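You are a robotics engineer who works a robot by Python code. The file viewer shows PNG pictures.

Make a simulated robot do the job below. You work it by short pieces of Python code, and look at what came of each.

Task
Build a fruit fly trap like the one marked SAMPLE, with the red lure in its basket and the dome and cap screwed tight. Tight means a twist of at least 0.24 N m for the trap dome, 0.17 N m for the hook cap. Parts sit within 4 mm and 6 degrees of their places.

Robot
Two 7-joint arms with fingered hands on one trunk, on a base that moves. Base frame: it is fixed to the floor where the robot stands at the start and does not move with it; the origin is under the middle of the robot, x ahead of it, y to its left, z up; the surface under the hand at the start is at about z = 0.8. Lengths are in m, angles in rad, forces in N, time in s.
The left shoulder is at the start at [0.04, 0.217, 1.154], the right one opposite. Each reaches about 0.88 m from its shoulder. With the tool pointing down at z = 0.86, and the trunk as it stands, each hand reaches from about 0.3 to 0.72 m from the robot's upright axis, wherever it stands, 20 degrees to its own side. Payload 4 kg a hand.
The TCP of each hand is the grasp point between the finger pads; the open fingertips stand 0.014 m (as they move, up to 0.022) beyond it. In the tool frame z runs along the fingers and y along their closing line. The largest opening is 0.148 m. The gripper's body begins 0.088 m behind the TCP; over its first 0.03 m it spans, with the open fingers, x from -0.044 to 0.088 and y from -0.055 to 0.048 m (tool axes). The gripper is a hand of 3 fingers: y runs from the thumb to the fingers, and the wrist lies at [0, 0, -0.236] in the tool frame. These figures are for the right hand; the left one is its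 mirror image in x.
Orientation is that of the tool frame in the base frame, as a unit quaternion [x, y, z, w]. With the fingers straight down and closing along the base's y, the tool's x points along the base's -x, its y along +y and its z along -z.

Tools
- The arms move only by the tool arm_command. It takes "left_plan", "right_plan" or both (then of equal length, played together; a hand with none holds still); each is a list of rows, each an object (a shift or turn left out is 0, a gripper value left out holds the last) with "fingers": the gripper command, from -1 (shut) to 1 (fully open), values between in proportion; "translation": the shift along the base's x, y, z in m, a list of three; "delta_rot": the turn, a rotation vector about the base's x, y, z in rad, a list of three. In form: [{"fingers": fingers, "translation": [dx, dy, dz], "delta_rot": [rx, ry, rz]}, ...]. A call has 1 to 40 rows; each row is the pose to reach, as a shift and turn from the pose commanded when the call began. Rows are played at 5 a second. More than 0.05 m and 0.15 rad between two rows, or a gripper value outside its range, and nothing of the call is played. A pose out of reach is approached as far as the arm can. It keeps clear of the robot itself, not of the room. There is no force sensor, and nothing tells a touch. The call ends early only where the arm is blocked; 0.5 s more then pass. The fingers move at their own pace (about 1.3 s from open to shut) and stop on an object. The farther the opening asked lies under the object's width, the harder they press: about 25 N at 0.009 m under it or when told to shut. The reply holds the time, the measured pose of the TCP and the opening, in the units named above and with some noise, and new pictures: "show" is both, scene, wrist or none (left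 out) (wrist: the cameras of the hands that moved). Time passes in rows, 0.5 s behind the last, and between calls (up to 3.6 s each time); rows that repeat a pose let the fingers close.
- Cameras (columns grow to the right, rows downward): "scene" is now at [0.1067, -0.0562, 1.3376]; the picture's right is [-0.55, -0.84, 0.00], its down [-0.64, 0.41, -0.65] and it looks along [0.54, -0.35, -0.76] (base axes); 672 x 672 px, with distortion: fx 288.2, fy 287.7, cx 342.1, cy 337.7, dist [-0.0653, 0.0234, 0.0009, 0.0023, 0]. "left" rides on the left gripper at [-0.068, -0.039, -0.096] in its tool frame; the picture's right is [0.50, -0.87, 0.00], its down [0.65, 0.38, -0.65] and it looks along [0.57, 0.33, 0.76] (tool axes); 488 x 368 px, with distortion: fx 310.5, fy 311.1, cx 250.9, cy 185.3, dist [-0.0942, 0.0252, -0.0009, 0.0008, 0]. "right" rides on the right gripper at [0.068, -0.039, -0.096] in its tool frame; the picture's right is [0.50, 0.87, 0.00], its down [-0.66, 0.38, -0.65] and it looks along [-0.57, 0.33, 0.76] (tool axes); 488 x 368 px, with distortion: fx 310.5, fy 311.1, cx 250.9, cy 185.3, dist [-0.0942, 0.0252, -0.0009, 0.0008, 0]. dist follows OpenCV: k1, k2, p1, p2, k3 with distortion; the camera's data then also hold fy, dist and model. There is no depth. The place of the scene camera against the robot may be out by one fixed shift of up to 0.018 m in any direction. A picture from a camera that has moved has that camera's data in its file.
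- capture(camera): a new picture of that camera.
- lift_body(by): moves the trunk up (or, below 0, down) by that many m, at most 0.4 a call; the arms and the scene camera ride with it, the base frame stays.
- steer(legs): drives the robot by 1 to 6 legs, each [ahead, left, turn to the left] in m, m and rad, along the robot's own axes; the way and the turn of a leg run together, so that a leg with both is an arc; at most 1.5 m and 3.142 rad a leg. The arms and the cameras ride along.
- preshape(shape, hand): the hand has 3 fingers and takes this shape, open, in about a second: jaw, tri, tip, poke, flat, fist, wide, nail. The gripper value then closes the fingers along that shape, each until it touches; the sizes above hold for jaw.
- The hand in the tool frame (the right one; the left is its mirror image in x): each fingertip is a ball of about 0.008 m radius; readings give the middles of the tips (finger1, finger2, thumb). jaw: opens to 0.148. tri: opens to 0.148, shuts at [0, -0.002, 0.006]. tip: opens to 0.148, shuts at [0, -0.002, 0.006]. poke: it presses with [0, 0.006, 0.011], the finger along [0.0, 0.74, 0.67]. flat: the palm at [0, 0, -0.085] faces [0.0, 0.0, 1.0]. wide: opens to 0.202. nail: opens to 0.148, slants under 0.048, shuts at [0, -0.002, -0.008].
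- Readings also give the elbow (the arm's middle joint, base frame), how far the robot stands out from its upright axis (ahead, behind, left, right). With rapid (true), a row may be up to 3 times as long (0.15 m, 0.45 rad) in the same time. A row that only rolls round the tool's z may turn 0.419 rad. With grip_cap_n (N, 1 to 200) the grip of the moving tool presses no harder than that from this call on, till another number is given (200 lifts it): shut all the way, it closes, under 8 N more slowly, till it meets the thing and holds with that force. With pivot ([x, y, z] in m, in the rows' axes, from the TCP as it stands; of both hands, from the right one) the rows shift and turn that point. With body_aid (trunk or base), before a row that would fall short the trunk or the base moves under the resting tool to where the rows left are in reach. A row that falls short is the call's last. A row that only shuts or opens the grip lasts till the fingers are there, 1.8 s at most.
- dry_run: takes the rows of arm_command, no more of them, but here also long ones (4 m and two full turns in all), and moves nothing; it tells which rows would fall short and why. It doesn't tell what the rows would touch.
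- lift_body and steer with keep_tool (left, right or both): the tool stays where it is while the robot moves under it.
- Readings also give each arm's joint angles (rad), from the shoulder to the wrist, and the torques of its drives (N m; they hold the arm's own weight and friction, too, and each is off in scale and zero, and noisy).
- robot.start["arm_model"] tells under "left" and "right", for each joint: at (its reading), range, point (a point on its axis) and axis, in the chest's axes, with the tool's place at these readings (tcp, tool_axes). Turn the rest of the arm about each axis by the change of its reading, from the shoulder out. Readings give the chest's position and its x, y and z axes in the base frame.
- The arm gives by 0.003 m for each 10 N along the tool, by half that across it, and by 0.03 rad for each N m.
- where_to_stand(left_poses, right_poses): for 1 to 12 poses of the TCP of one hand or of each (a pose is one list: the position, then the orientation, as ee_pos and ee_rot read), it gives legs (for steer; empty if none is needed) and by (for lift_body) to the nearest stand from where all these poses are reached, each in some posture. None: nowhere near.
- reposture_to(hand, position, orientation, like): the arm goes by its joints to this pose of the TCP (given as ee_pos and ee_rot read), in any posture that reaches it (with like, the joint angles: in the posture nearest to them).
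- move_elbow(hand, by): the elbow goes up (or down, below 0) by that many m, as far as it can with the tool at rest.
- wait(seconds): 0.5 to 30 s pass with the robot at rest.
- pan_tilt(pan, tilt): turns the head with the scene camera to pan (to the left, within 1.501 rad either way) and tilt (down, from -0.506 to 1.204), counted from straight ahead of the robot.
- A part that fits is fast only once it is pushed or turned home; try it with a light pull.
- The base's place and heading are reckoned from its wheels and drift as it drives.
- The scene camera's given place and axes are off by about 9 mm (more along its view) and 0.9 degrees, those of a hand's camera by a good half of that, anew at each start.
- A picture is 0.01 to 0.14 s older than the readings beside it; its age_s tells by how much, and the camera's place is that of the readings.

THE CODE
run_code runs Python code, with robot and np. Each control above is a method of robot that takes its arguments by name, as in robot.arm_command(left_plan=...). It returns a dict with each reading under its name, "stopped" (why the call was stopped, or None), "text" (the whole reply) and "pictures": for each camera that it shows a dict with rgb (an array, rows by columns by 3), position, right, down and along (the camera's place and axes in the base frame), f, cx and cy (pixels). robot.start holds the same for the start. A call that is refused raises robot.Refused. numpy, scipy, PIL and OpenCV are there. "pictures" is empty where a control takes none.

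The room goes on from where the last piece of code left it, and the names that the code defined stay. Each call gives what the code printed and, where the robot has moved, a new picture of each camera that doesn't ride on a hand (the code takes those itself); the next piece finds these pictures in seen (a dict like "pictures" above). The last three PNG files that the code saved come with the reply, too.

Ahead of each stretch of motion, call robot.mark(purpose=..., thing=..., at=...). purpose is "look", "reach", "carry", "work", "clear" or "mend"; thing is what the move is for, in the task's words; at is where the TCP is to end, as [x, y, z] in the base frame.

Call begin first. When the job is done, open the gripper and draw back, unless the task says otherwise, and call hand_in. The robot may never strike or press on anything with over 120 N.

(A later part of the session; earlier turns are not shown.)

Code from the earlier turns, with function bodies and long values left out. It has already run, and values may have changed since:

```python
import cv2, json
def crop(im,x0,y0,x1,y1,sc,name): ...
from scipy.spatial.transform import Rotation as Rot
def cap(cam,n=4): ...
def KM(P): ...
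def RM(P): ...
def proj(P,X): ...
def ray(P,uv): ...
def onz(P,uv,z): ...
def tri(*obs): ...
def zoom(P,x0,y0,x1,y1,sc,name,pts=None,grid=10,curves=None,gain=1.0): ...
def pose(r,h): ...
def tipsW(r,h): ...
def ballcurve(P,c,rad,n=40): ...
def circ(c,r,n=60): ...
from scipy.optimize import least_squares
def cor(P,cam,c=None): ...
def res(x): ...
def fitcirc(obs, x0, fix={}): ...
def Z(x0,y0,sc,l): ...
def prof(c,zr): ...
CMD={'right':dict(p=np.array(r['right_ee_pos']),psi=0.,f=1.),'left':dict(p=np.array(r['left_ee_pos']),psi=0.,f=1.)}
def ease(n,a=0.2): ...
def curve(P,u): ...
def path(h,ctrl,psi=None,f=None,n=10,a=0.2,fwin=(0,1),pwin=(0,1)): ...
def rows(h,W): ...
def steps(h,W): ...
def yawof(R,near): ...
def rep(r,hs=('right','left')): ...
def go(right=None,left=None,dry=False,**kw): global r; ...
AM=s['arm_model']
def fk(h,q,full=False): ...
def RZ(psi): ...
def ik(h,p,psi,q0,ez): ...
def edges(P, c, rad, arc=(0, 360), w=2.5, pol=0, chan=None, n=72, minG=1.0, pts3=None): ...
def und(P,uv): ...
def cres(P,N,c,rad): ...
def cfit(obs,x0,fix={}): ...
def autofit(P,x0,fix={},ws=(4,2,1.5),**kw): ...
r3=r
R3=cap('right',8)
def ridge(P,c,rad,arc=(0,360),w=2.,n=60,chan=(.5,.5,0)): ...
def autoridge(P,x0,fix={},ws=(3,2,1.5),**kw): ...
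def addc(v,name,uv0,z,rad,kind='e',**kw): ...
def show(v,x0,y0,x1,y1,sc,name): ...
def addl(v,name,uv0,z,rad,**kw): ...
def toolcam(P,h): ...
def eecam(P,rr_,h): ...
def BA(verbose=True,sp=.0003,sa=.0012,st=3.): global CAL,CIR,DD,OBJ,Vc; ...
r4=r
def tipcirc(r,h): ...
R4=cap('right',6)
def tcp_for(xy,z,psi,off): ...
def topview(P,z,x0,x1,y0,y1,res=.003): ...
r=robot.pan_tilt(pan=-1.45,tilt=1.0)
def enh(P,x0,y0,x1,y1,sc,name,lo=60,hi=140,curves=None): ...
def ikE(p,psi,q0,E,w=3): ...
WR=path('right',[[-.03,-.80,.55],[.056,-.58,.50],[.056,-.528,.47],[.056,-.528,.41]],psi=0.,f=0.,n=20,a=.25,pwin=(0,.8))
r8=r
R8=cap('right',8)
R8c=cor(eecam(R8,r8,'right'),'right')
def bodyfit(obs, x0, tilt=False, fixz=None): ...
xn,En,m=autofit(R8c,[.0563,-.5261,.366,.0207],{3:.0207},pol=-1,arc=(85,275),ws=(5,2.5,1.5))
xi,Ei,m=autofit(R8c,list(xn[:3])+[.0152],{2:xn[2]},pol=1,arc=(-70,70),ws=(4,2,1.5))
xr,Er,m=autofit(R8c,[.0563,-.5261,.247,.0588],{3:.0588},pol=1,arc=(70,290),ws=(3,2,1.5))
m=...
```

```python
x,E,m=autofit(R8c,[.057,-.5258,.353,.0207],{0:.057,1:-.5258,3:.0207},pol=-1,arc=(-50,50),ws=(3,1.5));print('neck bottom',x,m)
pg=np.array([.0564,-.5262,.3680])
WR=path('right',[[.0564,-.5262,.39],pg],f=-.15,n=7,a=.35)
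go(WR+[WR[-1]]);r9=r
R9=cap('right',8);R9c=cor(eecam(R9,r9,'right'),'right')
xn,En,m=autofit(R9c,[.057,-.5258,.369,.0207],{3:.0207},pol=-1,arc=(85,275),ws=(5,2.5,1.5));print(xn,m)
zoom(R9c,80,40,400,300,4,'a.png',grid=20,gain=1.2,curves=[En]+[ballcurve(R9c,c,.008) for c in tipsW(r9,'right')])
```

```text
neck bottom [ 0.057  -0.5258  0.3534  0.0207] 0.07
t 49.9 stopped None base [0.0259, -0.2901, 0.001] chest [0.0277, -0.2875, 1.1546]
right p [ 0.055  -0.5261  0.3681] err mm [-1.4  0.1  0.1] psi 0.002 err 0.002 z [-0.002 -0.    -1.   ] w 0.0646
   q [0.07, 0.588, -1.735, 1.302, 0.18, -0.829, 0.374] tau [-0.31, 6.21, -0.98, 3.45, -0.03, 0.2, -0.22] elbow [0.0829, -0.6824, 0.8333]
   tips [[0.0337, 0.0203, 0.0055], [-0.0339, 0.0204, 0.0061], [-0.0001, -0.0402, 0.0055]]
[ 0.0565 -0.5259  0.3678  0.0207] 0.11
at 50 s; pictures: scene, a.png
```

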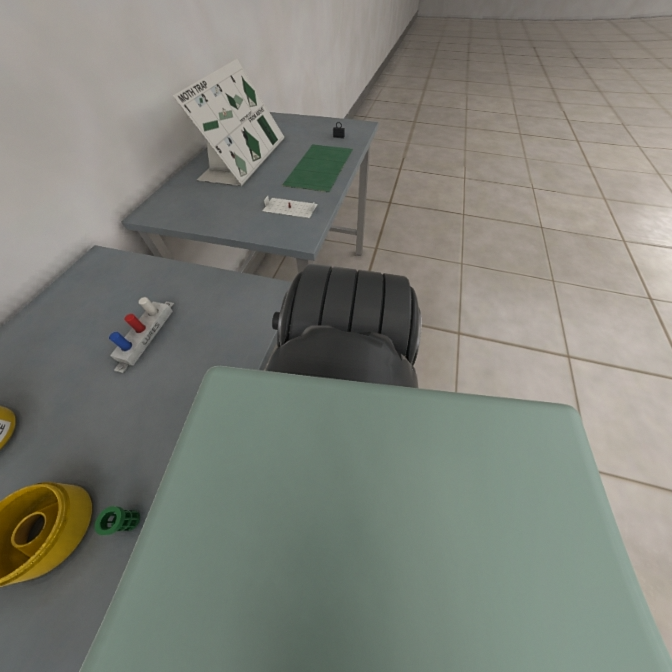

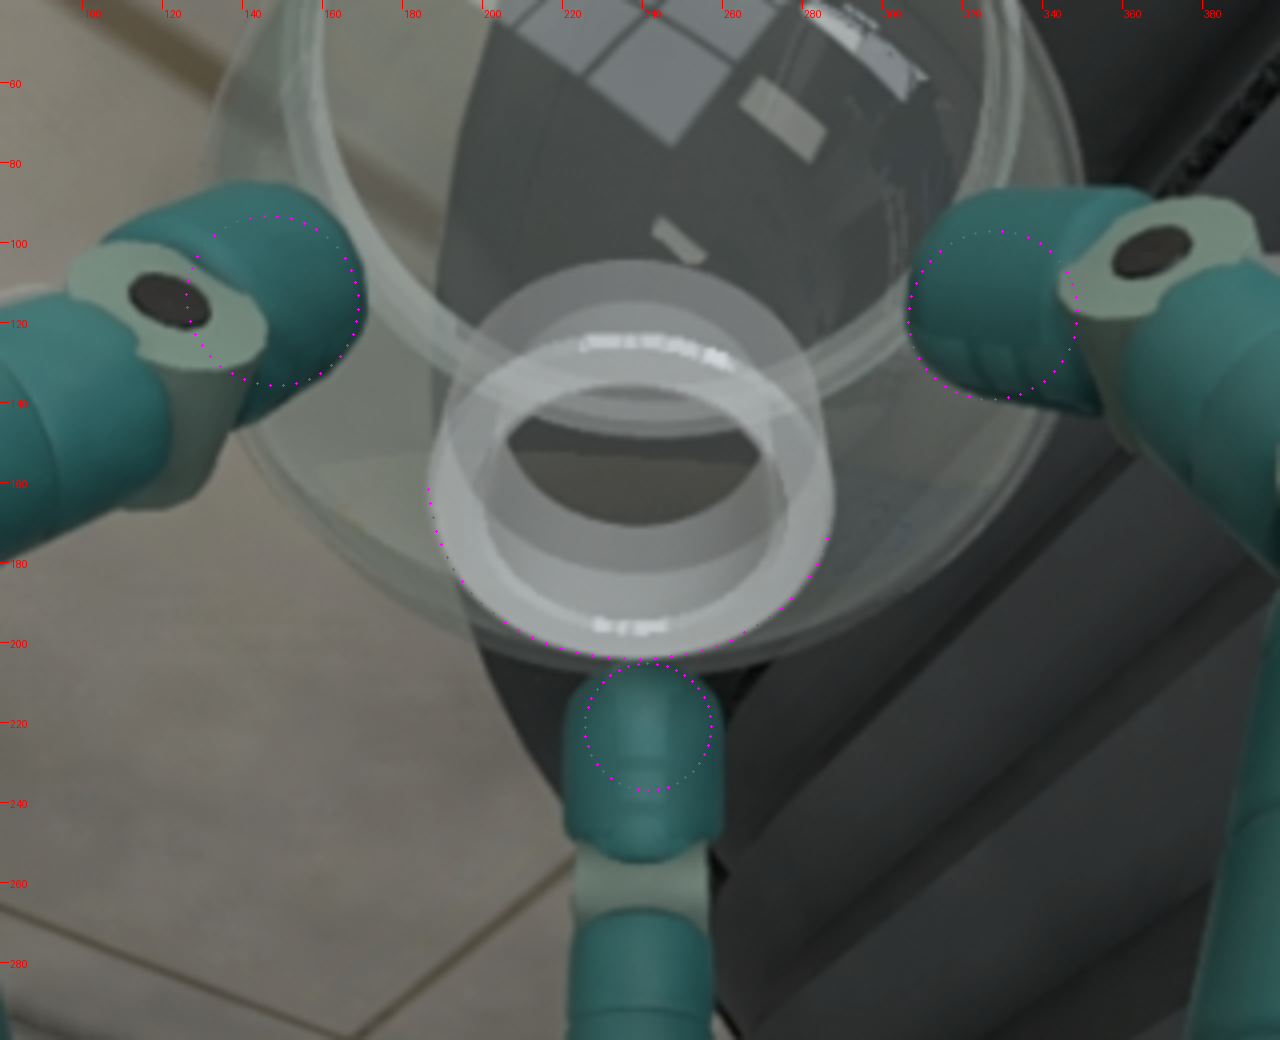

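```python
pg=np.array([.0570,-.5260,.3672])
go([(pg,0.,-.3),(pg,0.,-1),(pg,0.,-1)],grip_cap_n=10);r10=r
print(tipcirc(r,'right'))
def domepose(P,rr_,guess=None,tilt=True,draw=None):
    Pc=cor(eecam(P,rr_,'right'),'right');p,R=pose(rr_,'right')
    g=p+R@np.r_[tipcirc(rr_,'right')[0],0] if guess is None else guess
    a,En,m=autofit(Pc,[g[0],g[1],g[2],.0207],{3:.0207,2:g[2]},pol=-1,arc=(85,275),ws=(6,4,2.5))
    a,En,m=autofit(Pc,a,{3:.0207},pol=-1,arc=(85,275),ws=(2.5,1.5))
    b,Er,m=autofit(Pc,[a[0],a[1],a[2]-.1215,.0588],{3:.0588},pol=1,arc=(75,285),ws=(4,2.5,1.5),minG=.7)
    x,m=bodyfit([(Pc,En,.1215,.0207),(Pc,Er,0,.0588)],b[:3],tilt)
    T=Rot.from_rotvec([x[3],x[4],0]).as_matrix() if tilt else np.eye(3);top=x[:3]+T@[0,0,.1215]
    print('dome bottom',x,m,'top in tool',R.T@(top-p),'bottom in tool',R.T@(x[:3]-p))
    if draw: zoom(Pc,80,0,400,280,4,draw,grid=20,gain=1.2,curves=[En,Er])
    return x
R10=cap('right',6);domepose(R10,r10,draw='a.png')
```

```text
t 51.8 stopped None base [0.0259, -0.2901, 0.001] chest [0.0277, -0.2874, 1.1546]
right p [ 0.0565 -0.5233  0.3698] err mm [-0.5  2.7  2.6] psi 0.004 err 0.004 z [-0.006  0.004 -1.   ] w 0.0365
   q [0.072, 0.592, -1.737, 1.309, 0.185, -0.826, 0.372] tau [1.71, 7.52, -0.27, 1.86, -0.26, -0.41, -0.23] elbow [0.0839, -0.6834, 0.8343]
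   tips [[0.0222, 0.0131, 0.007], [-0.0244, 0.0126, 0.0075], [-0.0001, -0.0294, 0.006]]
(array([-0.0009, -0.0019]), np.float64(0.02755524744437849), array([0.007 , 0.0075, 0.006 ]))
dome bottom [ 0.0575 -0.5246  0.2476  0.0024 -0.0006] 0.16 top in tool [-0.0009 -0.0015  0.0007] bottom in tool [-0.0017 -0.0017  0.1222]
at 52 s; pictures: scene, a.png
```

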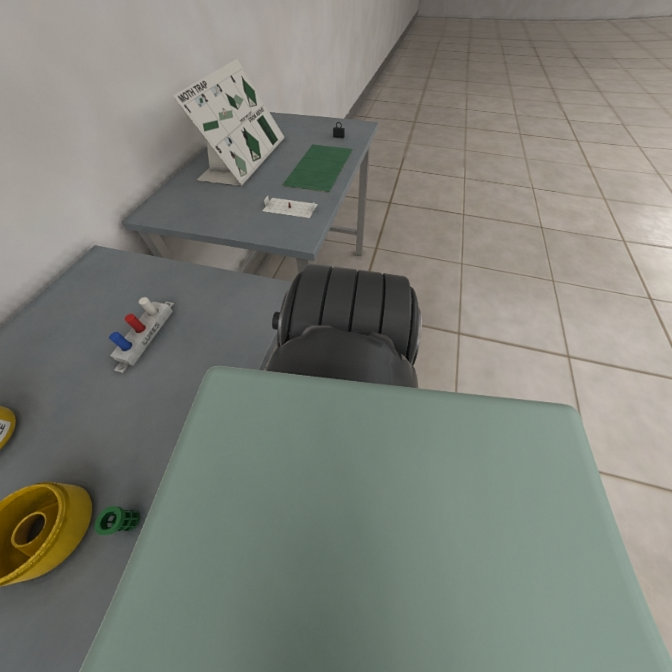

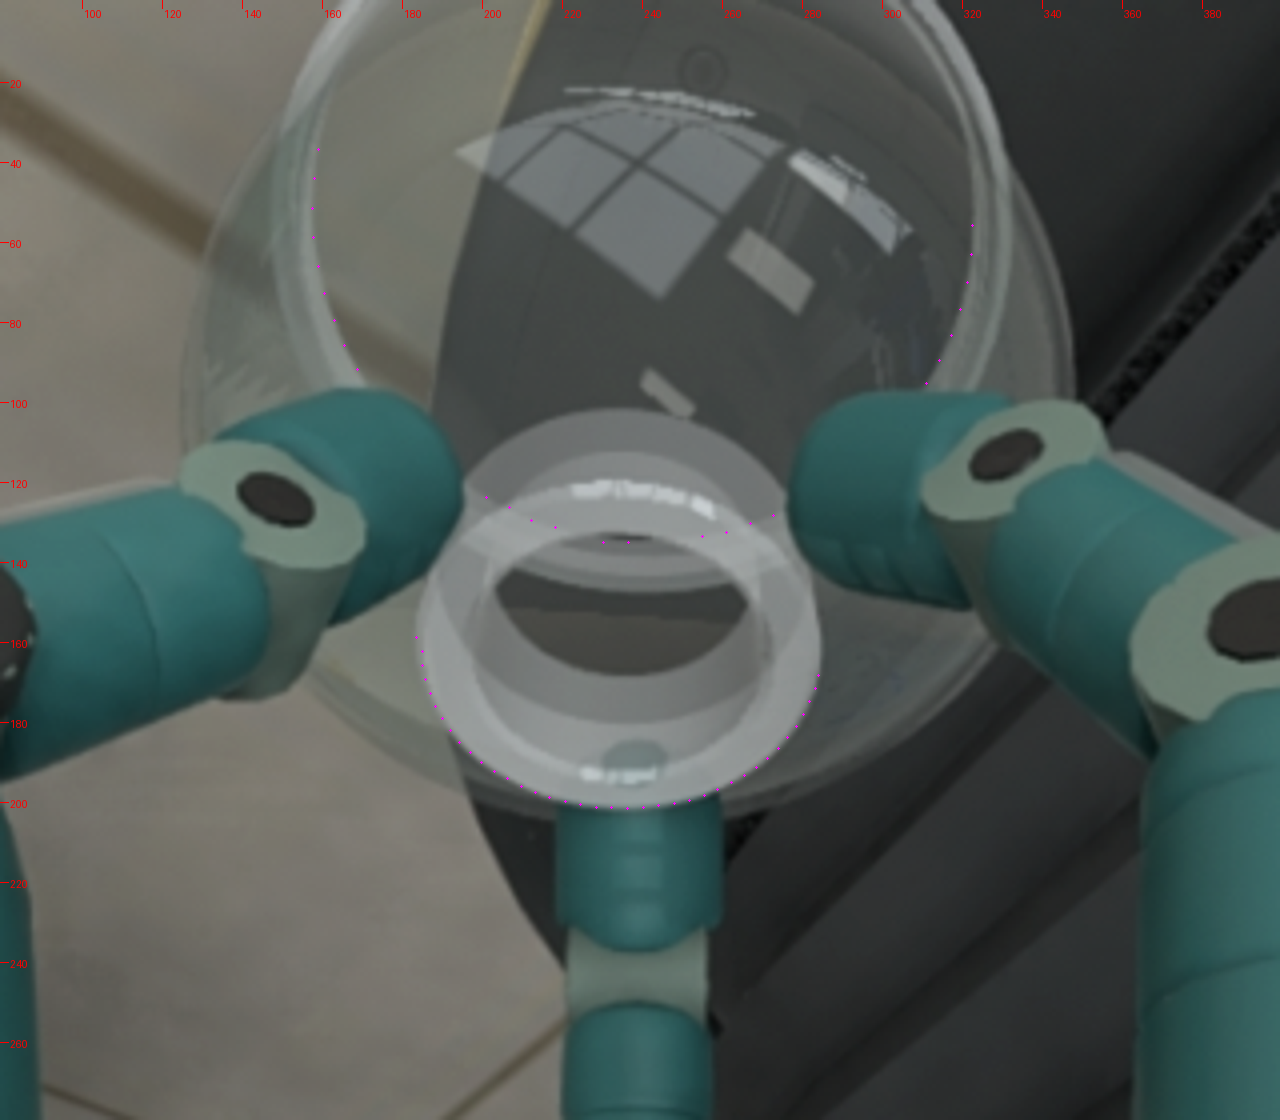

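```python
WR=path('right',[pg+[0,0,.011]],n=5,a=.3)
go(WR+[WR[-1]]*2);r11=r
print(tipcirc(r,'right'))
R11=cap('right',6);domepose(R11,r11,draw='a.png')
```

```text
t 53.4 stopped None base [0.0259, -0.2901, 0.001] chest [0.0277, -0.2875, 1.1546]
right p [ 0.0579 -0.5255  0.3786] err mm [0.9 0.5 0.4] psi 0.002 err 0.002 z [-0.002 -0.    -1.   ] w 0.0357
   q [0.072, 0.614, -1.73, 1.365, 0.197, -0.871, 0.375] tau [-0.23, 7.34, -0.78, 3.68, -0.1, 0.1, -0.18] elbow [0.0804, -0.6903, 0.8421]
   tips [[0.0173, 0.0106, 0.0064], [-0.025, 0.0134, 0.0068], [-0.0001, -0.0294, 0.006]]
(array([-0.0049, -0.0035]), np.float64(0.026300850178927603), array([0.0064, 0.0068, 0.006 ]))
dome bottom [ 0.0639 -0.5269  0.2556  0.0095 -0.0127] 0.18 top in tool [-0.0044 -0.0025  0.0015] bottom in tool [-0.0062 -0.0014  0.123 ]
at 53 s; pictures: scene, a.png
```

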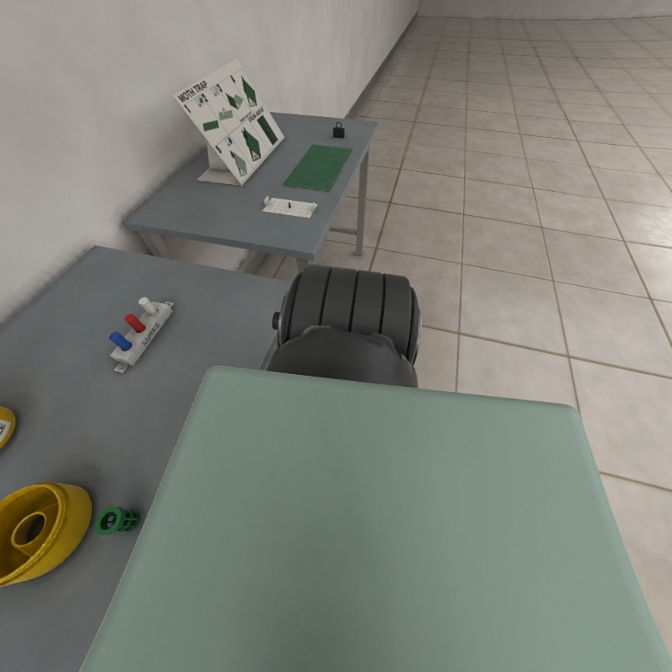

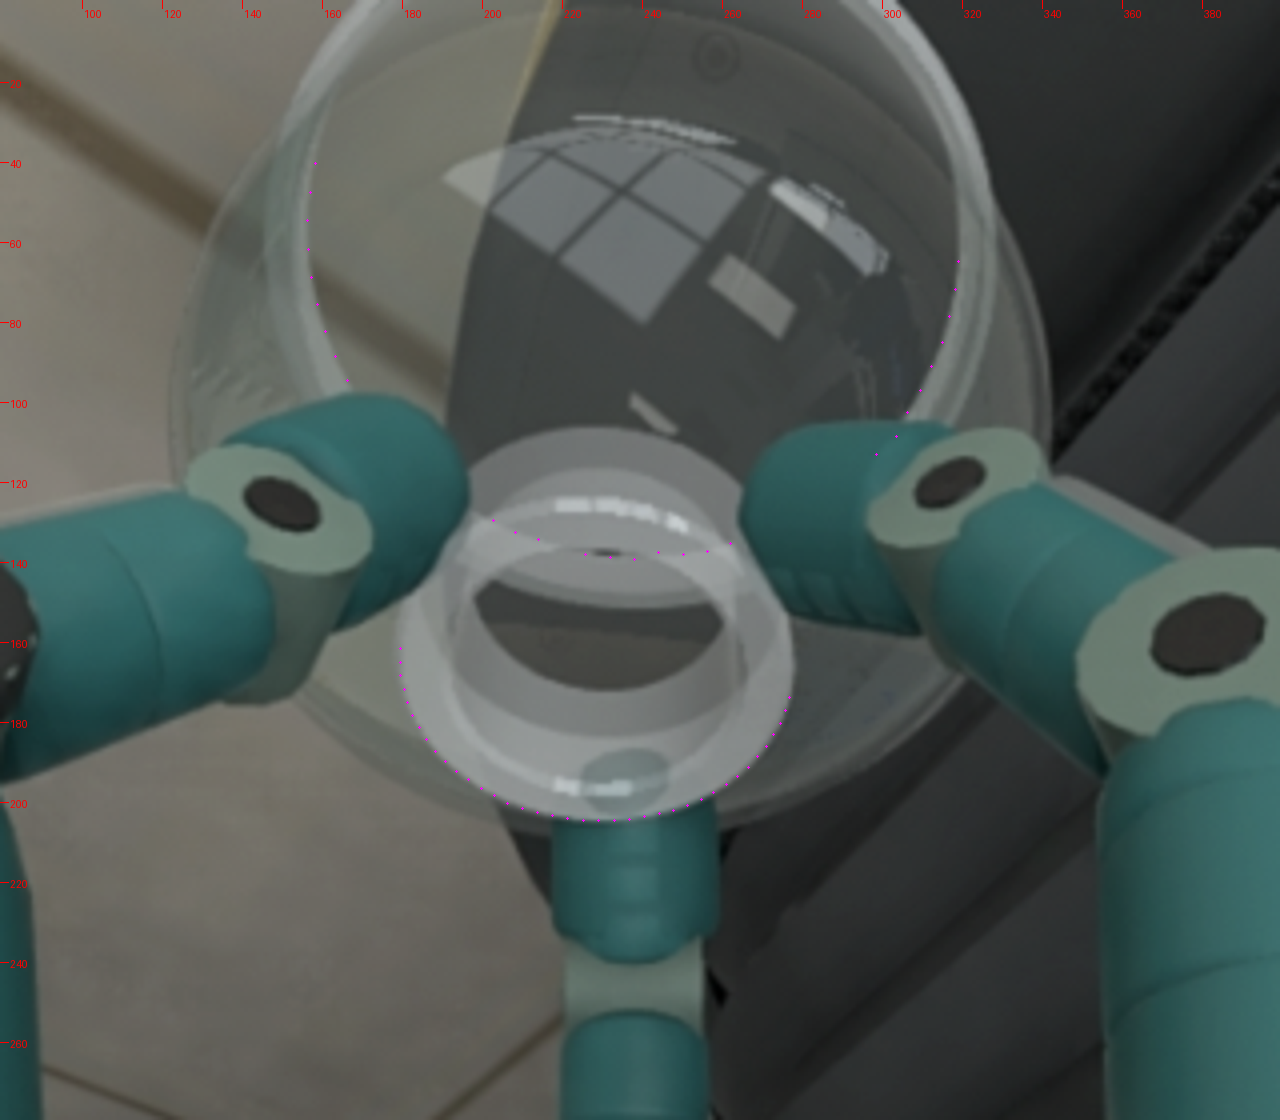

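```python
fw=lambda w:2*w/.148-1
p1=pg+[0,0,.0058]
go([(pg+[0,0,.008],0.,fw(.030)),(p1,0.,fw(.030)),(p1,0.,fw(.030)),(p1,0.,fw(.030)),(p1,0.,fw(.030))]);r12=r
print(tipcirc(r,'right'),np.linalg.norm(np.array(r['right_fingertips'])[:,:2],axis=1))
R12=cap('right',6);domepose(R12,r12,draw='a.png')
```

```text
t 54.8 stopped None base [0.0259, -0.2901, 0.001] chest [0.0277, -0.2875, 1.1546]
right p [ 0.0561 -0.5268  0.3724] err mm [-0.9 -0.8 -0.6] psi 0.002 err 0.002 z [-0.002 -0.002 -1.   ] w 0.0353
   q [0.07, 0.602, -1.73, 1.332, 0.19, -0.848, 0.37] tau [0.25, 6.32, -0.82, 3.72, -0.02, 0.2, -0.19] elbow [0.0824, -0.6858, 0.8377]
   tips [[0.0173, 0.0106, 0.0064], [-0.025, 0.0134, 0.0068], [-0.0001, -0.0294, 0.006]]
(array([-0.0049, -0.0035]), np.float64(0.026300850178927603), array([0.0064, 0.0068, 0.006 ])) [0.0203 0.0284 0.0294]
dome bottom [ 0.0616 -0.5285  0.2493  0.0075 -0.0081] 0.17 top in tool [-0.0045 -0.0027  0.0016] bottom in tool [-0.0058 -0.0015  0.1231]
at 55 s; pictures: scene, a.png
```

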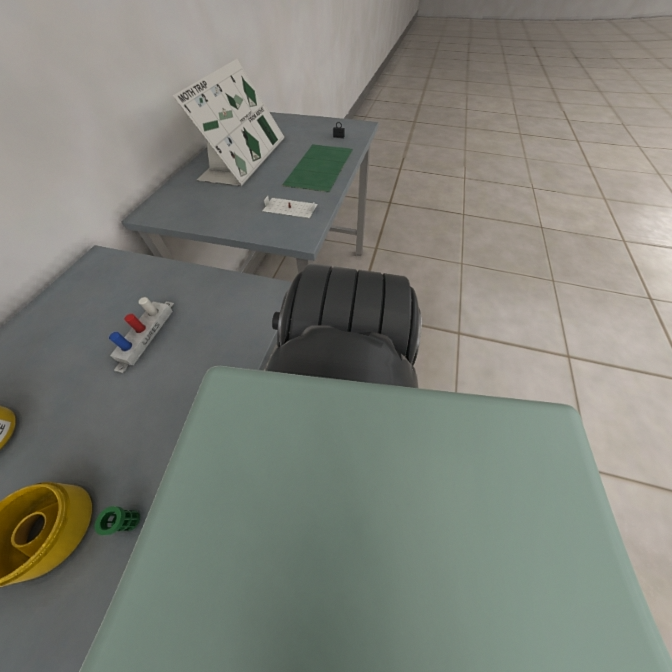

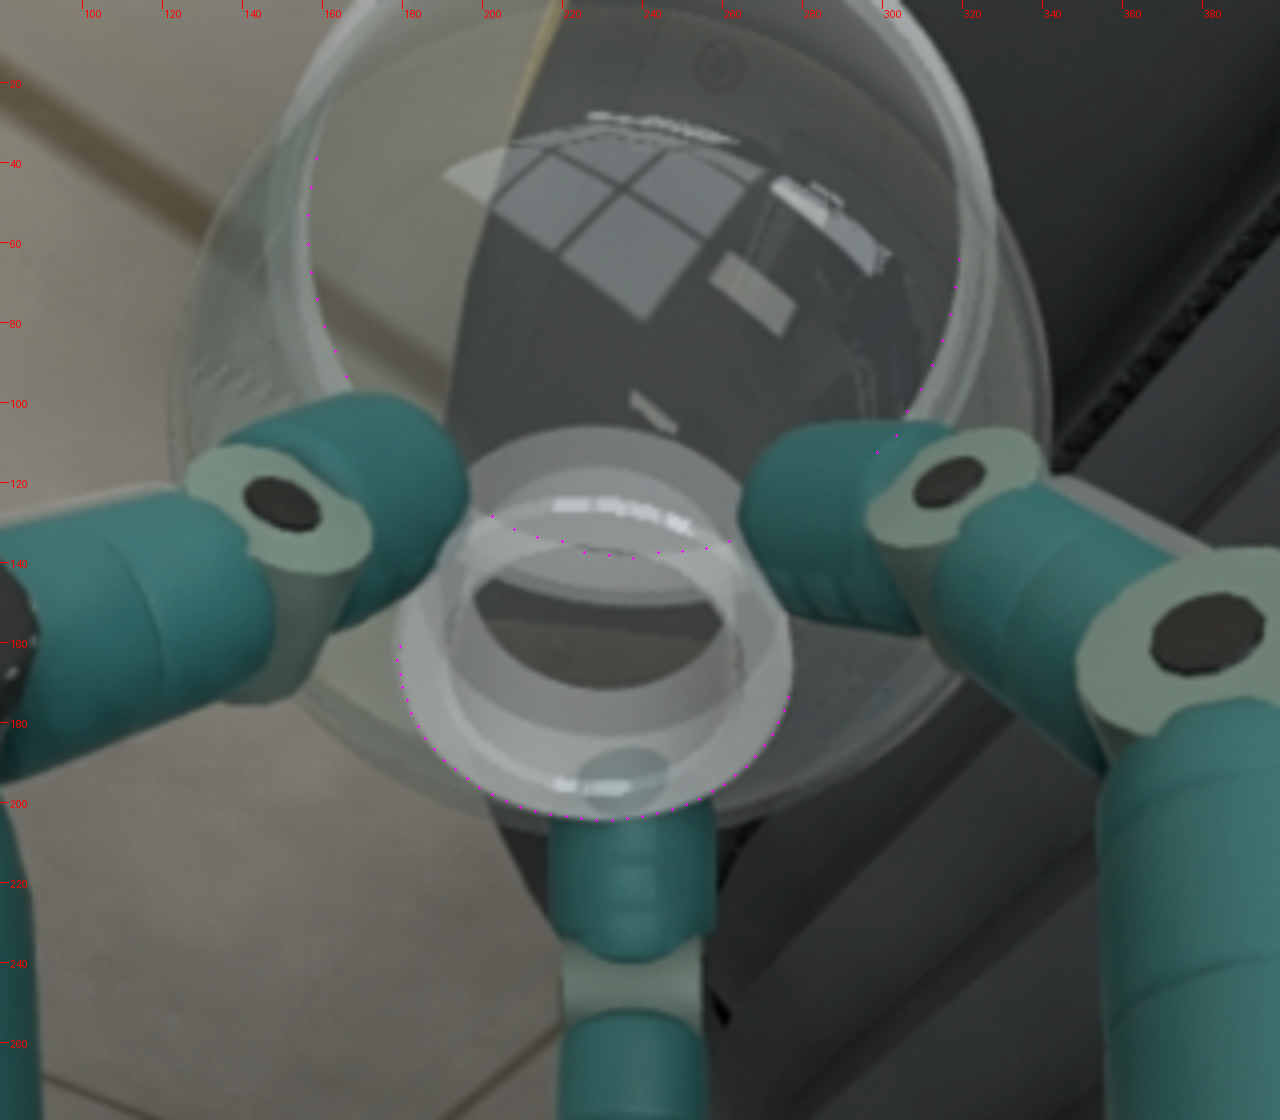

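```python
def shift(A,B,box):
    x0,y0,x1,y1=box;a=A['rgb'][y0:y1,x0:x1].mean(2).astype(np.float32);b=B['rgb'][y0:y1,x0:x1].mean(2).astype(np.float32)
    W=np.eye(2,3,dtype=np.float32);cc,W=cv2.findTransformECC(a,b,W,cv2.MOTION_TRANSLATION,(3,100,1e-6),None,3);return np.round(W[:,2],2)
BX={'thumb':(135,112,165,140),'f1':(305,108,335,135),'f2':(218,228,258,256),'neck':(200,160,265,200)}
r=robot.wait(seconds=3);rep(r,['right']);r13=r
R13=cap('right',6);domepose(R13,r13,draw='a.png')
for a,b in((R11,R12),(R12,R13)):print({k:shift(a,b,v).tolist() for k,v in BX.items()})
```

```text
t 57.8 stopped None base [0.0259, -0.2901, 0.001] chest [0.0277, -0.2875, 1.1546]
right p [ 0.0562 -0.5267  0.3724] err mm [-0.8 -0.7 -0.6] psi 0.002 err 0.002 z [-0.002 -0.002 -1.   ] w 0.0363
   q [0.07, 0.602, -1.73, 1.332, 0.19, -0.848, 0.37] tau [-0.21, 6.99, -0.8, 3.78, -0.02, 0.09, -0.17] elbow [0.0824, -0.6858, 0.8377]
   tips [[0.0173, 0.0106, 0.0064], [-0.025, 0.0134, 0.0068], [0.0006, -0.0283, 0.005]]
dome bottom [ 0.062  -0.5297  0.2494 -0.0065 -0.0106] 0.2 top in tool [-0.0045 -0.0022  0.0015] bottom in tool [-0.006  -0.0027  0.123 ]
{'thumb': [0.05000000074505806, -0.0], 'f1': [-0.1899999976158142, -0.11999999731779099], 'f2': [-0.28999999165534973, -0.25], 'neck': [-0.23000000417232513, -0.3799999952316284]}
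{'thumb': [-0.05999999865889549, 0.6700000166893005], 'f1': [0.49000000953674316, 0.09000000357627869], 'f2': [0.9900000095367432, 0.07000000029802322], 'neck': [0.44999998807907104, 0.3499999940395355]}
at 58 s; pictures: scene, a.png
```

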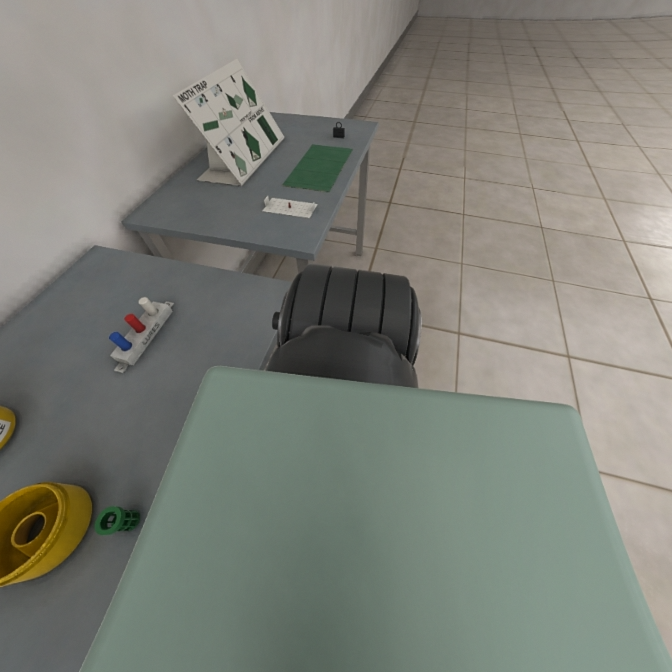

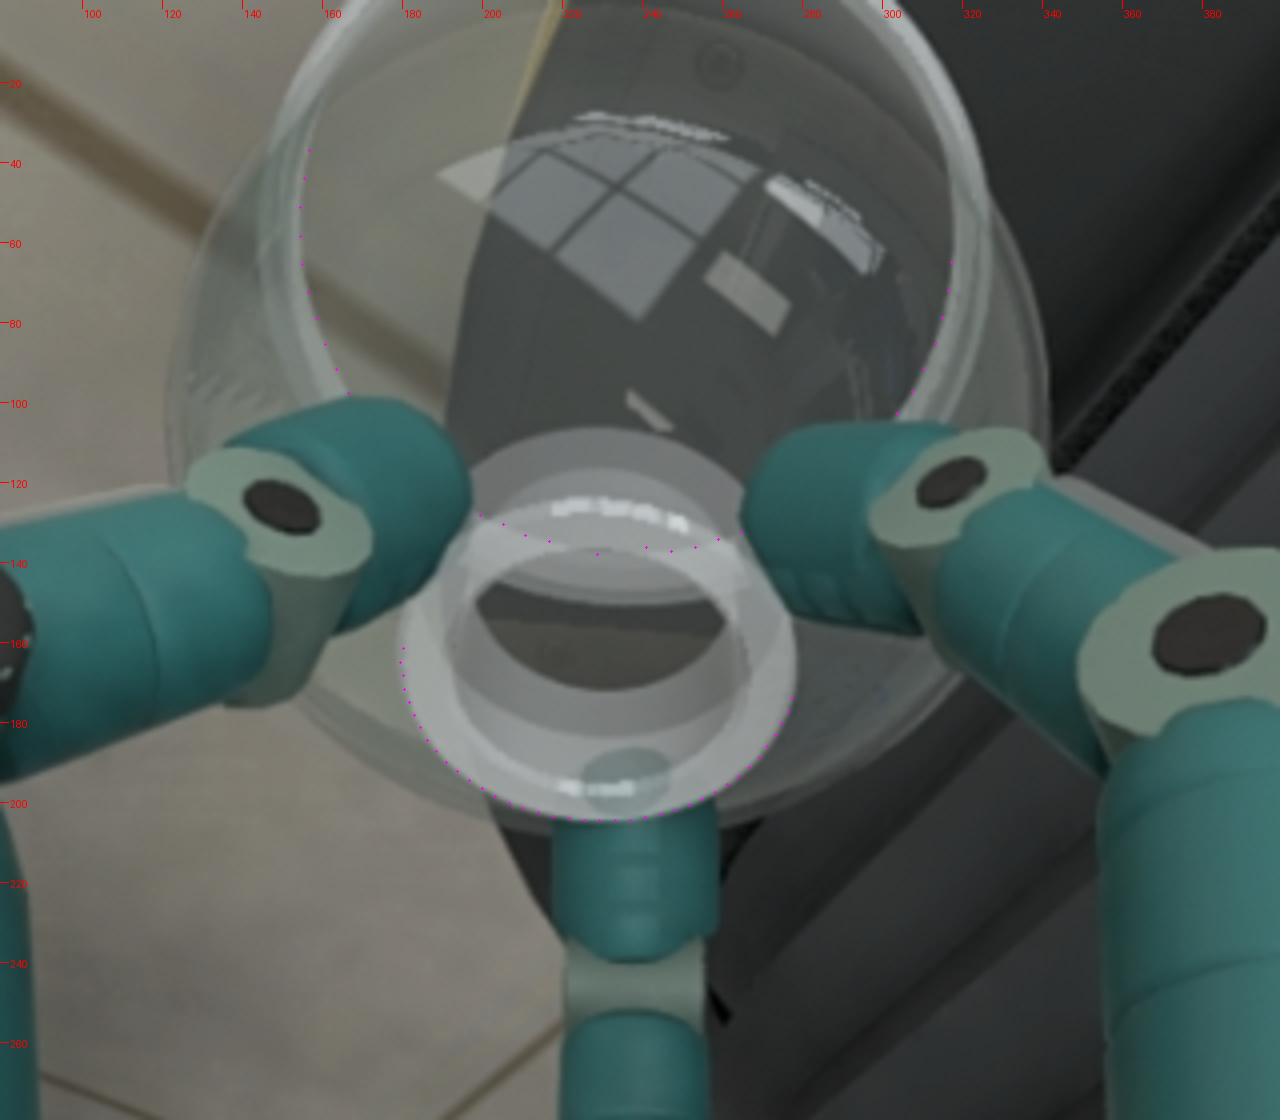

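```python
def simdls(h,q,W,dz=0,sub=4,show=3):
    q=np.array(q,float);lo,hi=np.array(AM[h]['range']).T;out=[]
    for k,(p,psi,f) in enumerate(W):
        for it in range(sub):
            P,T,J,A=fk(h,q,True);Jm=np.vstack([np.cross(A,P-J).T,A.T*.3])
            e=np.r_[np.array(p)-[0,0,dz]-P,Rot.from_matrix(RZ(psi)@T.T).as_rotvec()*.3]
            q=np.clip(q+Jm.T@np.linalg.solve(Jm@Jm.T+1e-5*np.eye(6),e),lo,hi)
        out.append(q.copy())
        if k%show==show-1 or k==len(W)-1:print(np.round(p,2),round(psi,2),np.round(q,2),np.round(fk(h,q,True)[2][3]+[0,0,dz],2))
    return out
def spl(h,pts,n,psi=None,f=None,a=.2):
    from scipy.interpolate import CubicSpline
    c=CMD[h];P=np.array([c['p']]+list(pts),float);t=np.r_[0,np.cumsum(np.linalg.norm(np.diff(P,axis=0),axis=1))];cs=CubicSpline(t/t[-1],P,bc_type='natural');u=ease(n,a)
    psi=c['psi'] if psi is None else psi;f=c['f'] if f is None else f
    return [(cs(x),c['psi']+(psi-c['psi'])*x,c['f']+(f-c['f'])*x) for x in u]
sv=dict(CMD['right'])
for dz in(0,.17):
  for mid in ([[.07,-.66,.55],[.11,-.80,.78],[.13,-.86,.96],[.24,-.84,1.02]],):
    CMD['right']=dict(sv,p=sv['p']+[0,0,dz]);m=[x for x in mid if x[2]>.45+dz]
    W=spl('right',m+[[.42,-.58,1.02],[.525,-.297,1.0]],40,psi=1.0);print('dz',dz);simdls('right',r['right_joint angles'],W,dz)
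CMD['right']=sv
```

```text
dz 0
[ 0.06 -0.54  0.39] 0.02 [ 0.08  0.67 -1.74  1.43  0.2  -0.87  0.36] [ 0.08 -0.71  0.85]
[ 0.06 -0.59  0.45] 0.07 [ 0.12  0.88 -1.76  1.7   0.21 -0.94  0.33] [ 0.09 -0.77  0.9 ]
[ 0.07 -0.66  0.55] 0.16 [ 0.21  1.22 -1.82  2.01  0.22 -0.91  0.18] [ 0.09 -0.83  1.  ]
[ 0.1  -0.73  0.66] 0.25 [ 0.39  1.6  -1.83  2.21  0.41 -0.72 -0.26] [ 0.06 -0.87  1.14]
[ 0.11 -0.8   0.78] 0.34 [ 0.25  2.   -1.53  2.28  0.95 -0.46 -1.  ] [ 0.03 -0.85  1.28]
[ 0.11 -0.85  0.91] 0.44 [-0.51  2.48 -1.4   2.21  0.98  0.52 -1.49] [ 0.2  -0.75  1.39]
[ 0.19 -0.86  1.  ] 0.53 [-0.61  2.57 -1.37  2.11  0.59  0.89 -1.21] [ 0.23 -0.73  1.39]
[ 0.31 -0.79  1.03] 0.62 [-0.45  2.57 -0.95  2.09  0.21  0.82 -0.52] [ 0.2  -0.72  1.41]
[ 0.38 -0.68  1.03] 0.72 [-0.33  2.57 -0.38  2.11 -0.41  0.73  0.39] [ 0.19 -0.71  1.43]
[ 0.43 -0.55  1.02] 0.81 [-0.5   2.57  0.22  2.08 -0.94  0.87  1.1 ] [ 0.24 -0.69  1.42]
[ 0.48 -0.42  1.01] 0.9 [-0.83  2.57  0.78  1.9  -1.29  1.18  1.39] [ 0.31 -0.68  1.35]
[ 0.51 -0.34  1.  ] 0.97 [-1.1   2.57  1.14  1.72 -1.58  1.49  1.41] [ 0.35 -0.68  1.29]
[ 0.52 -0.3   1.  ] 1.0 [-1.15  2.57  1.3   1.64 -1.72  1.63  1.38] [ 0.36 -0.68  1.28]
[ 0.52 -0.3   1.  ] 1.0 [-1.15  2.57  1.3   1.63 -1.72  1.64  1.38] [ 0.36 -0.68  1.28]
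dz 0.17
[ 0.06 -0.55  0.55] 0.02 [ 0.09  0.66 -1.74  1.38  0.2  -0.83  0.35] [ 0.09 -0.7   1.02]
[ 0.08 -0.6   0.59] 0.07 [ 0.16  0.83 -1.78  1.52  0.21 -0.78  0.27] [ 0.1  -0.75  1.06]
[ 0.1  -0.69  0.65] 0.16 [ 0.3   1.1  -1.87  1.68  0.22 -0.65  0.1 ] [ 0.11 -0.81  1.14]
[ 0.11 -0.78  0.74] 0.25 [ 0.52  1.41 -2.02  1.83  0.33 -0.47 -0.26] [ 0.09 -0.86  1.25]
[ 0.1  -0.84  0.86] 0.34 [ 0.64  1.79 -1.93  1.99  1.03 -0.43 -1.2 ] [ 0.02 -0.86  1.36]
[ 0.14 -0.86  0.97] 0.44 [ 0.42  2.03 -1.5   2.07  1.66 -0.56 -1.78] [ 0.01 -0.84  1.45]
[ 0.25 -0.84  1.02] 0.53 [ 0.33  1.97 -1.01  2.07  1.9  -0.97 -1.65] [ 0.04 -0.85  1.44]
[ 0.34 -0.76  1.04] 0.62 [ 0.13  1.63 -0.38  2.11  1.96 -1.58 -1.2 ] [ 0.09 -0.87  1.34]
[ 0.4  -0.64  1.03] 0.72 [ 0.62  1.09 -0.59  2.15  2.17 -2.35 -0.6 ] [ 0.19 -0.82  1.19]
[ 0.44 -0.52  1.01] 0.81 [ 0.88  0.77 -0.89  2.07  2.18 -2.48 -0.35] [ 0.29 -0.74  1.17]
[ 0.48 -0.41  1.01] 0.9 [ 0.99  0.46 -1.01  1.86  2.13 -2.53 -0.3 ] [ 0.35 -0.64  1.15]
[ 0.51 -0.33  1.  ] 0.97 [ 1.01  0.23 -1.01  1.64  2.05 -2.56 -0.37] [ 0.38 -0.56  1.15]
[ 0.52 -0.3   1.  ] 1.0 [ 1.01  0.12 -0.99  1.52  1.98 -2.57 -0.43] [ 0.38 -0.52  1.15]
[ 0.52 -0.3   1.  ] 1.0 [ 1.01  0.11 -0.99  1.51  1.97 -2.58 -0.44] [ 0.38 -0.52  1.15]
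at 58 s; pictures: none, as the robot has not moved
```

```python
sv=dict(CMD['right']);dz=.15
W=path('right',[sv['p']+[0,0,.05],[.06,-.58,.45],[.06,-.66,.46]],n=12)
qa=simdls('right',r['right_joint angles'],W,0,show=12)[-1]
for tgt,psi,E in (([.10,-.88,.97],0.,[-.12,-.76,1.12]),([.10,-.88,.97],.8,[-.12,-.76,1.12]),([.08,-.85,.85],0.,[-.14,-.73,1.08]),([.06,-.75,.70],0.,[-.12,-.68,1.03])):
    qb,e,el=ikE(np.array(tgt)-[0,0,dz],psi,[-.8,.7,.6,2.,1.6,-1.8,-.8],np.array(E)-[0,0,dz]);print(tgt,psi,np.round(qb,2),round(e,3),el+[0,0,dz])
    for u in np.linspace(0,1,7)[1:-1]:
        P,T,J,_=fk('right',qa+(qb-qa)*u,True);print('  ',np.round(P+[0,0,dz],2),np.round(T[:,2],2),round(yawof(T,0),2),np.round(J[3]+[0,0,dz],2))
    CMD['right']=dict(p=np.array(tgt),psi=psi,f=0)
    m=[x for x in [[.10,-.82,.84],[.12,-.88,.97]] if x[2]>tgt[2]+.03]
    simdls('right',qb,spl('right',m+[[.26,-.83,1.01],[.42,-.58,1.01],[.525,-.297,1.0]],36,psi=2.0),dz,show=6)
CMD['right']=sv
```

```text
[ 0.06 -0.66  0.46] 0.0 [ 0.11  1.01 -1.75  1.64  0.12 -0.72  0.33] [ 0.08 -0.8   0.94]
[0.1, -0.88, 0.97] 0.0 [-0.83  0.67  1.22  2.05  2.12 -2.52 -0.98] 0.001 [-0.1305 -0.7492  1.1175]
   [ 0.15 -0.65  0.62] [ 0.05 -0.11 -0.99] -0.16 [ 0.06 -0.78  1.07]
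   [ 0.2  -0.67  0.66] [-0.02 -0.14 -0.99] -0.29 [ 0.03 -0.77  1.06]
   [ 0.22 -0.7   0.71] [-0.11 -0.08 -0.99] -0.35 [ 0.   -0.77  1.06]
   [ 0.2  -0.76  0.78] [-0.13  0.03 -0.99] -0.33 [-0.04 -0.76  1.07]
   [ 0.17 -0.82  0.87] [-0.08  0.07 -0.99] -0.21 [-0.08 -0.76  1.09]
[ 0.17 -0.87  0.99] 0.17 [-0.79  0.83  1.09  2.07  2.17 -2.49 -0.95] [-0.09 -0.79  1.14]
[ 0.3  -0.8   1.02] 0.58 [-0.45  1.18  0.6   2.09  2.17 -2.32 -1.02] [ 0.03 -0.85  1.19]
[ 0.39 -0.66  1.01] 1.0 [ 0.55  1.14 -0.49  2.16  2.2  -2.36 -0.92] [ 0.17 -0.83  1.18]
[ 0.45 -0.51  1.01] 1.42 [ 0.91  0.71 -0.88  2.06  2.28 -2.59 -0.83] [ 0.3  -0.72  1.14]
[ 0.5  -0.36  1.  ] 1.83 [ 1.    0.28 -0.95  1.73  2.24 -2.75 -1.06] [ 0.37 -0.58  1.13]
[ 0.52 -0.3   1.  ] 2.0 [ 0.99  0.08 -0.89  1.53  2.17 -2.85 -1.22] [ 0.38 -0.51  1.12]
[0.1, -0.88, 0.97] 0.8 [-0.83  0.67  1.22  2.05  2.12 -2.52 -1.78] 0.001 [-0.1305 -0.7492  1.1175]
   [ 0.15 -0.65  0.62] [ 0.05 -0.11 -0.99] -0.03 [ 0.06 -0.78  1.07]
   [ 0.2  -0.67  0.66] [-0.02 -0.14 -0.99] -0.03 [ 0.03 -0.77  1.06]
   [ 0.22 -0.7   0.71] [-0.11 -0.08 -0.99] 0.05 [ 0.   -0.77  1.06]
   [ 0.2  -0.76  0.78] [-0.13  0.03 -0.99] 0.21 [-0.04 -0.76  1.07]
   [ 0.17 -0.82  0.87] [-0.08  0.07 -0.99] 0.46 [-0.08 -0.76  1.09]
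[ 0.17 -0.87  0.99] 0.9 [-0.8   0.84  1.1   2.07  2.16 -2.47 -1.69] [-0.09 -0.79  1.14]
[ 0.3  -0.8   1.02] 1.15 [-0.51  1.21  0.62  2.09  2.14 -2.25 -1.62] [ 0.03 -0.85  1.2 ]
[ 0.39 -0.66  1.01] 1.4 [ 0.58  1.15 -0.53  2.16  2.18 -2.32 -1.34] [ 0.17 -0.83  1.19]
[ 0.45 -0.51  1.01] 1.65 [ 0.94  0.73 -0.92  2.06  2.24 -2.52 -1.11] [ 0.31 -0.73  1.15]
[ 0.5  -0.36  1.  ] 1.9 [ 1.04  0.3  -1.01  1.73  2.17 -2.62 -1.21] [ 0.38 -0.59  1.14]
[ 0.52 -0.3   1.  ] 2.0 [ 1.04  0.11 -0.96  1.53  2.08 -2.68 -1.34] [ 0.39 -0.52  1.13]
[0.08, -0.85, 0.85] 0.0 [-0.86  0.51  0.93  1.97  1.57 -1.97 -1.4 ] 0.003 [-0.1567 -0.702   1.0919]
   [ 0.14 -0.62  0.61] [ 0.08 -0.04 -1.  ] -0.05 [ 0.06 -0.78  1.06]
   [ 0.19 -0.62  0.63] [ 0.07 -0.06 -1.  ] -0.1 [ 0.03 -0.76  1.05]
   [ 0.21 -0.65  0.67] [ 0.02 -0.04 -1.  ] -0.14 [-0.01 -0.75  1.04]
   [ 0.2  -0.71  0.71] [-0.02  0.   -1.  ] -0.14 [-0.06 -0.73  1.05]
   [ 0.15 -0.78  0.77] [-0.02  0.03 -1.  ] -0.1 [-0.11 -0.72  1.06]
[ 0.1  -0.87  0.93] 0.17 [-1.    0.68  1.08  2.02  1.82 -2.05 -1.41] [-0.16 -0.75  1.15]
[ 0.23 -0.84  1.01] 0.58 [-1.03  1.13  1.05  2.06  2.05 -2.04 -1.37] [-0.04 -0.84  1.23]
[ 0.37 -0.71  1.01] 1.0 [-0.99  1.74  0.7   2.13  1.94 -1.51 -1.43] [ 0.14 -0.86  1.33]
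[ 0.44 -0.54  1.01] 1.42 [-1.15  2.35  0.79  2.1   1.9  -1.19 -1.46] [ 0.32 -0.75  1.4 ]
[ 0.5  -0.37  1.  ] 1.83 [-1.15  2.57  0.94  1.83  2.04 -1.15 -1.73] [ 0.36 -0.68  1.42]
[ 0.52 -0.3   1.  ] 2.0 [-1.15  2.57  1.02  1.72  2.08 -1.19 -1.85] [ 0.36 -0.68  1.42]
[0.06, -0.75, 0.7] 0.0 [-0.85  0.4   0.45  1.83  1.04 -1.38 -1.5 ] 0.006 [-0.1677 -0.6543  1.0657]
   [ 0.12 -0.6   0.6 ] [ 0.07  0.04 -1.  ] 0.03 [ 0.06 -0.77  1.06]
   [ 0.16 -0.57  0.61] [ 0.1   0.06 -0.99] 0.04 [ 0.02 -0.75  1.04]
   [ 0.18 -0.57  0.62] [ 0.1   0.06 -0.99] 0.02 [-0.02 -0.72  1.03]
   [ 0.17 -0.61  0.64] [ 0.07  0.06 -1.  ] 0.01 [-0.07 -0.7   1.03]
   [ 0.13 -0.67  0.66] [ 0.04  0.04 -1.  ] -0.0 [-0.12 -0.68  1.04]
[ 0.09 -0.79  0.78] 0.17 [-0.95  0.59  0.54  1.98  1.26 -1.51 -1.49] [-0.16 -0.72  1.11]
[ 0.12 -0.88  0.97] 0.58 [-1.15  0.83  1.17  2.04  1.93 -1.96 -1.75] [-0.14 -0.79  1.2 ]
[ 0.32 -0.78  1.01] 1.0 [-1.06  1.45  0.91  2.09  1.99 -1.77 -1.6 ] [ 0.05 -0.87  1.28]
[ 0.42 -0.59  1.01] 1.42 [-1.15  2.17  0.82  2.14  1.89 -1.29 -1.54] [ 0.28 -0.79  1.38]
[ 0.49 -0.38  1.  ] 1.83 [-1.15  2.57  0.92  1.86  2.03 -1.14 -1.74] [ 0.36 -0.68  1.42]
[ 0.53 -0.3   1.  ] 2.0 [-1.15  2.57  1.02  1.72  2.08 -1.19 -1.85] [ 0.36 -0.68  1.42]
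at 58 s; pictures: none, as the robot has not moved
```

```python
robot.mark(purpose='mend',thing='trap dome',at=[.525,-.297,1.0])
p0=CMD['right']['p']
WR=path('right',[p0+[0,0,.05],[.058,-.55,.45],[.065,-.61,.46]],n=10,a=.4)
go(WR)
print(tipcirc(r,'right'))
ok=abs(r['right_gripper_width']-.0357)<.0025
R14=cap('right',3)
if ok:
    domepose(R14,r,draw='a.png')
    ch0=r['chest position'][2];r=robot.lift_body(by=.165);dz=r['chest position'][2]-ch0
    for h in CMD: CMD[h]['p']=CMD[h]['p']+[0,0,dz]
    rep(r);R15=cap('right',4);domepose(R15,r,draw='b.png')
```

```text
t 60.1 stopped None base [0.0259, -0.2901, 0.001] chest [0.0277, -0.2881, 1.1544]
right p [ 0.0659 -0.6097  0.4613] err mm [0.9 0.3 1.3] psi 0.002 err 0.002 z [-0.002 -0.    -1.   ] w 0.036
   q [0.106, 0.939, -1.73, 1.717, 0.206, -0.902, 0.349] tau [0.19, 11.91, -0.93, 4.04, -0.12, 0.21, -0.18] elbow [0.0833, -0.7787, 0.9169]
   tips [[0.0173, 0.0106, 0.0064], [-0.025, 0.0134, 0.0068], [0.0003, -0.0281, 0.0061]]
(array([-0.0048, -0.0028]), np.float64(0.02584974017222273), array([0.0064, 0.0068, 0.0061]))
dome bottom [ 0.0722 -0.6127  0.3382 -0.0067 -0.017 ] 0.2 top in tool [-0.0042 -0.0022  0.0016] bottom in tool [-0.0066 -0.003   0.1231]
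t 62.7 stopped None base [0.0259, -0.2901, 0.001] chest [0.0278, -0.288, 1.3181]
right p [ 0.0658 -0.6094  0.6245] err mm [0.8 0.6 0.8] psi 0.002 err 0.002 z [-0.002 -0.    -1.   ] w 0.0362
   q [0.124, 0.935, -1.758, 1.714, 0.197, -0.901, 0.37] tau [0.27, 11.76, -0.98, 4.42, 0.03, 0.01, -0.12] elbow [0.0881, -0.7793, 1.0805]
   tips [[0.0173, 0.0106, 0.0064], [-0.024, 0.0128, 0.0061], [0.0003, -0.0281, 0.0061]]
left p [0.4855 0.0033 1.2644] err mm [-2.1  0.3  0.7] psi 2.545 err -0.005 z [-0.005  -0.0026 -1.    ] w 0.1478
   q [2.002, 0.895, -1.6, 1.758, -2.075, 2.292, 1.04] tau [14.42, -4.22, 6.0, -2.54, -0.03, 0.06, -0.06] elbow [0.2946, 0.1952, 1.4276]
   tips [[-0.0715, 0.0409, 0.0064], [0.0707, 0.041, 0.0062], [-0.0001, -0.0816, 0.0053]]
dome bottom [ 0.0724 -0.6115  0.5014  0.0017 -0.0194] 0.16 top in tool [-0.0042 -0.0023  0.0016] bottom in tool [-0.0068 -0.0021  0.1231]
at 63 s; pictures: scene, a.png, b.png
```

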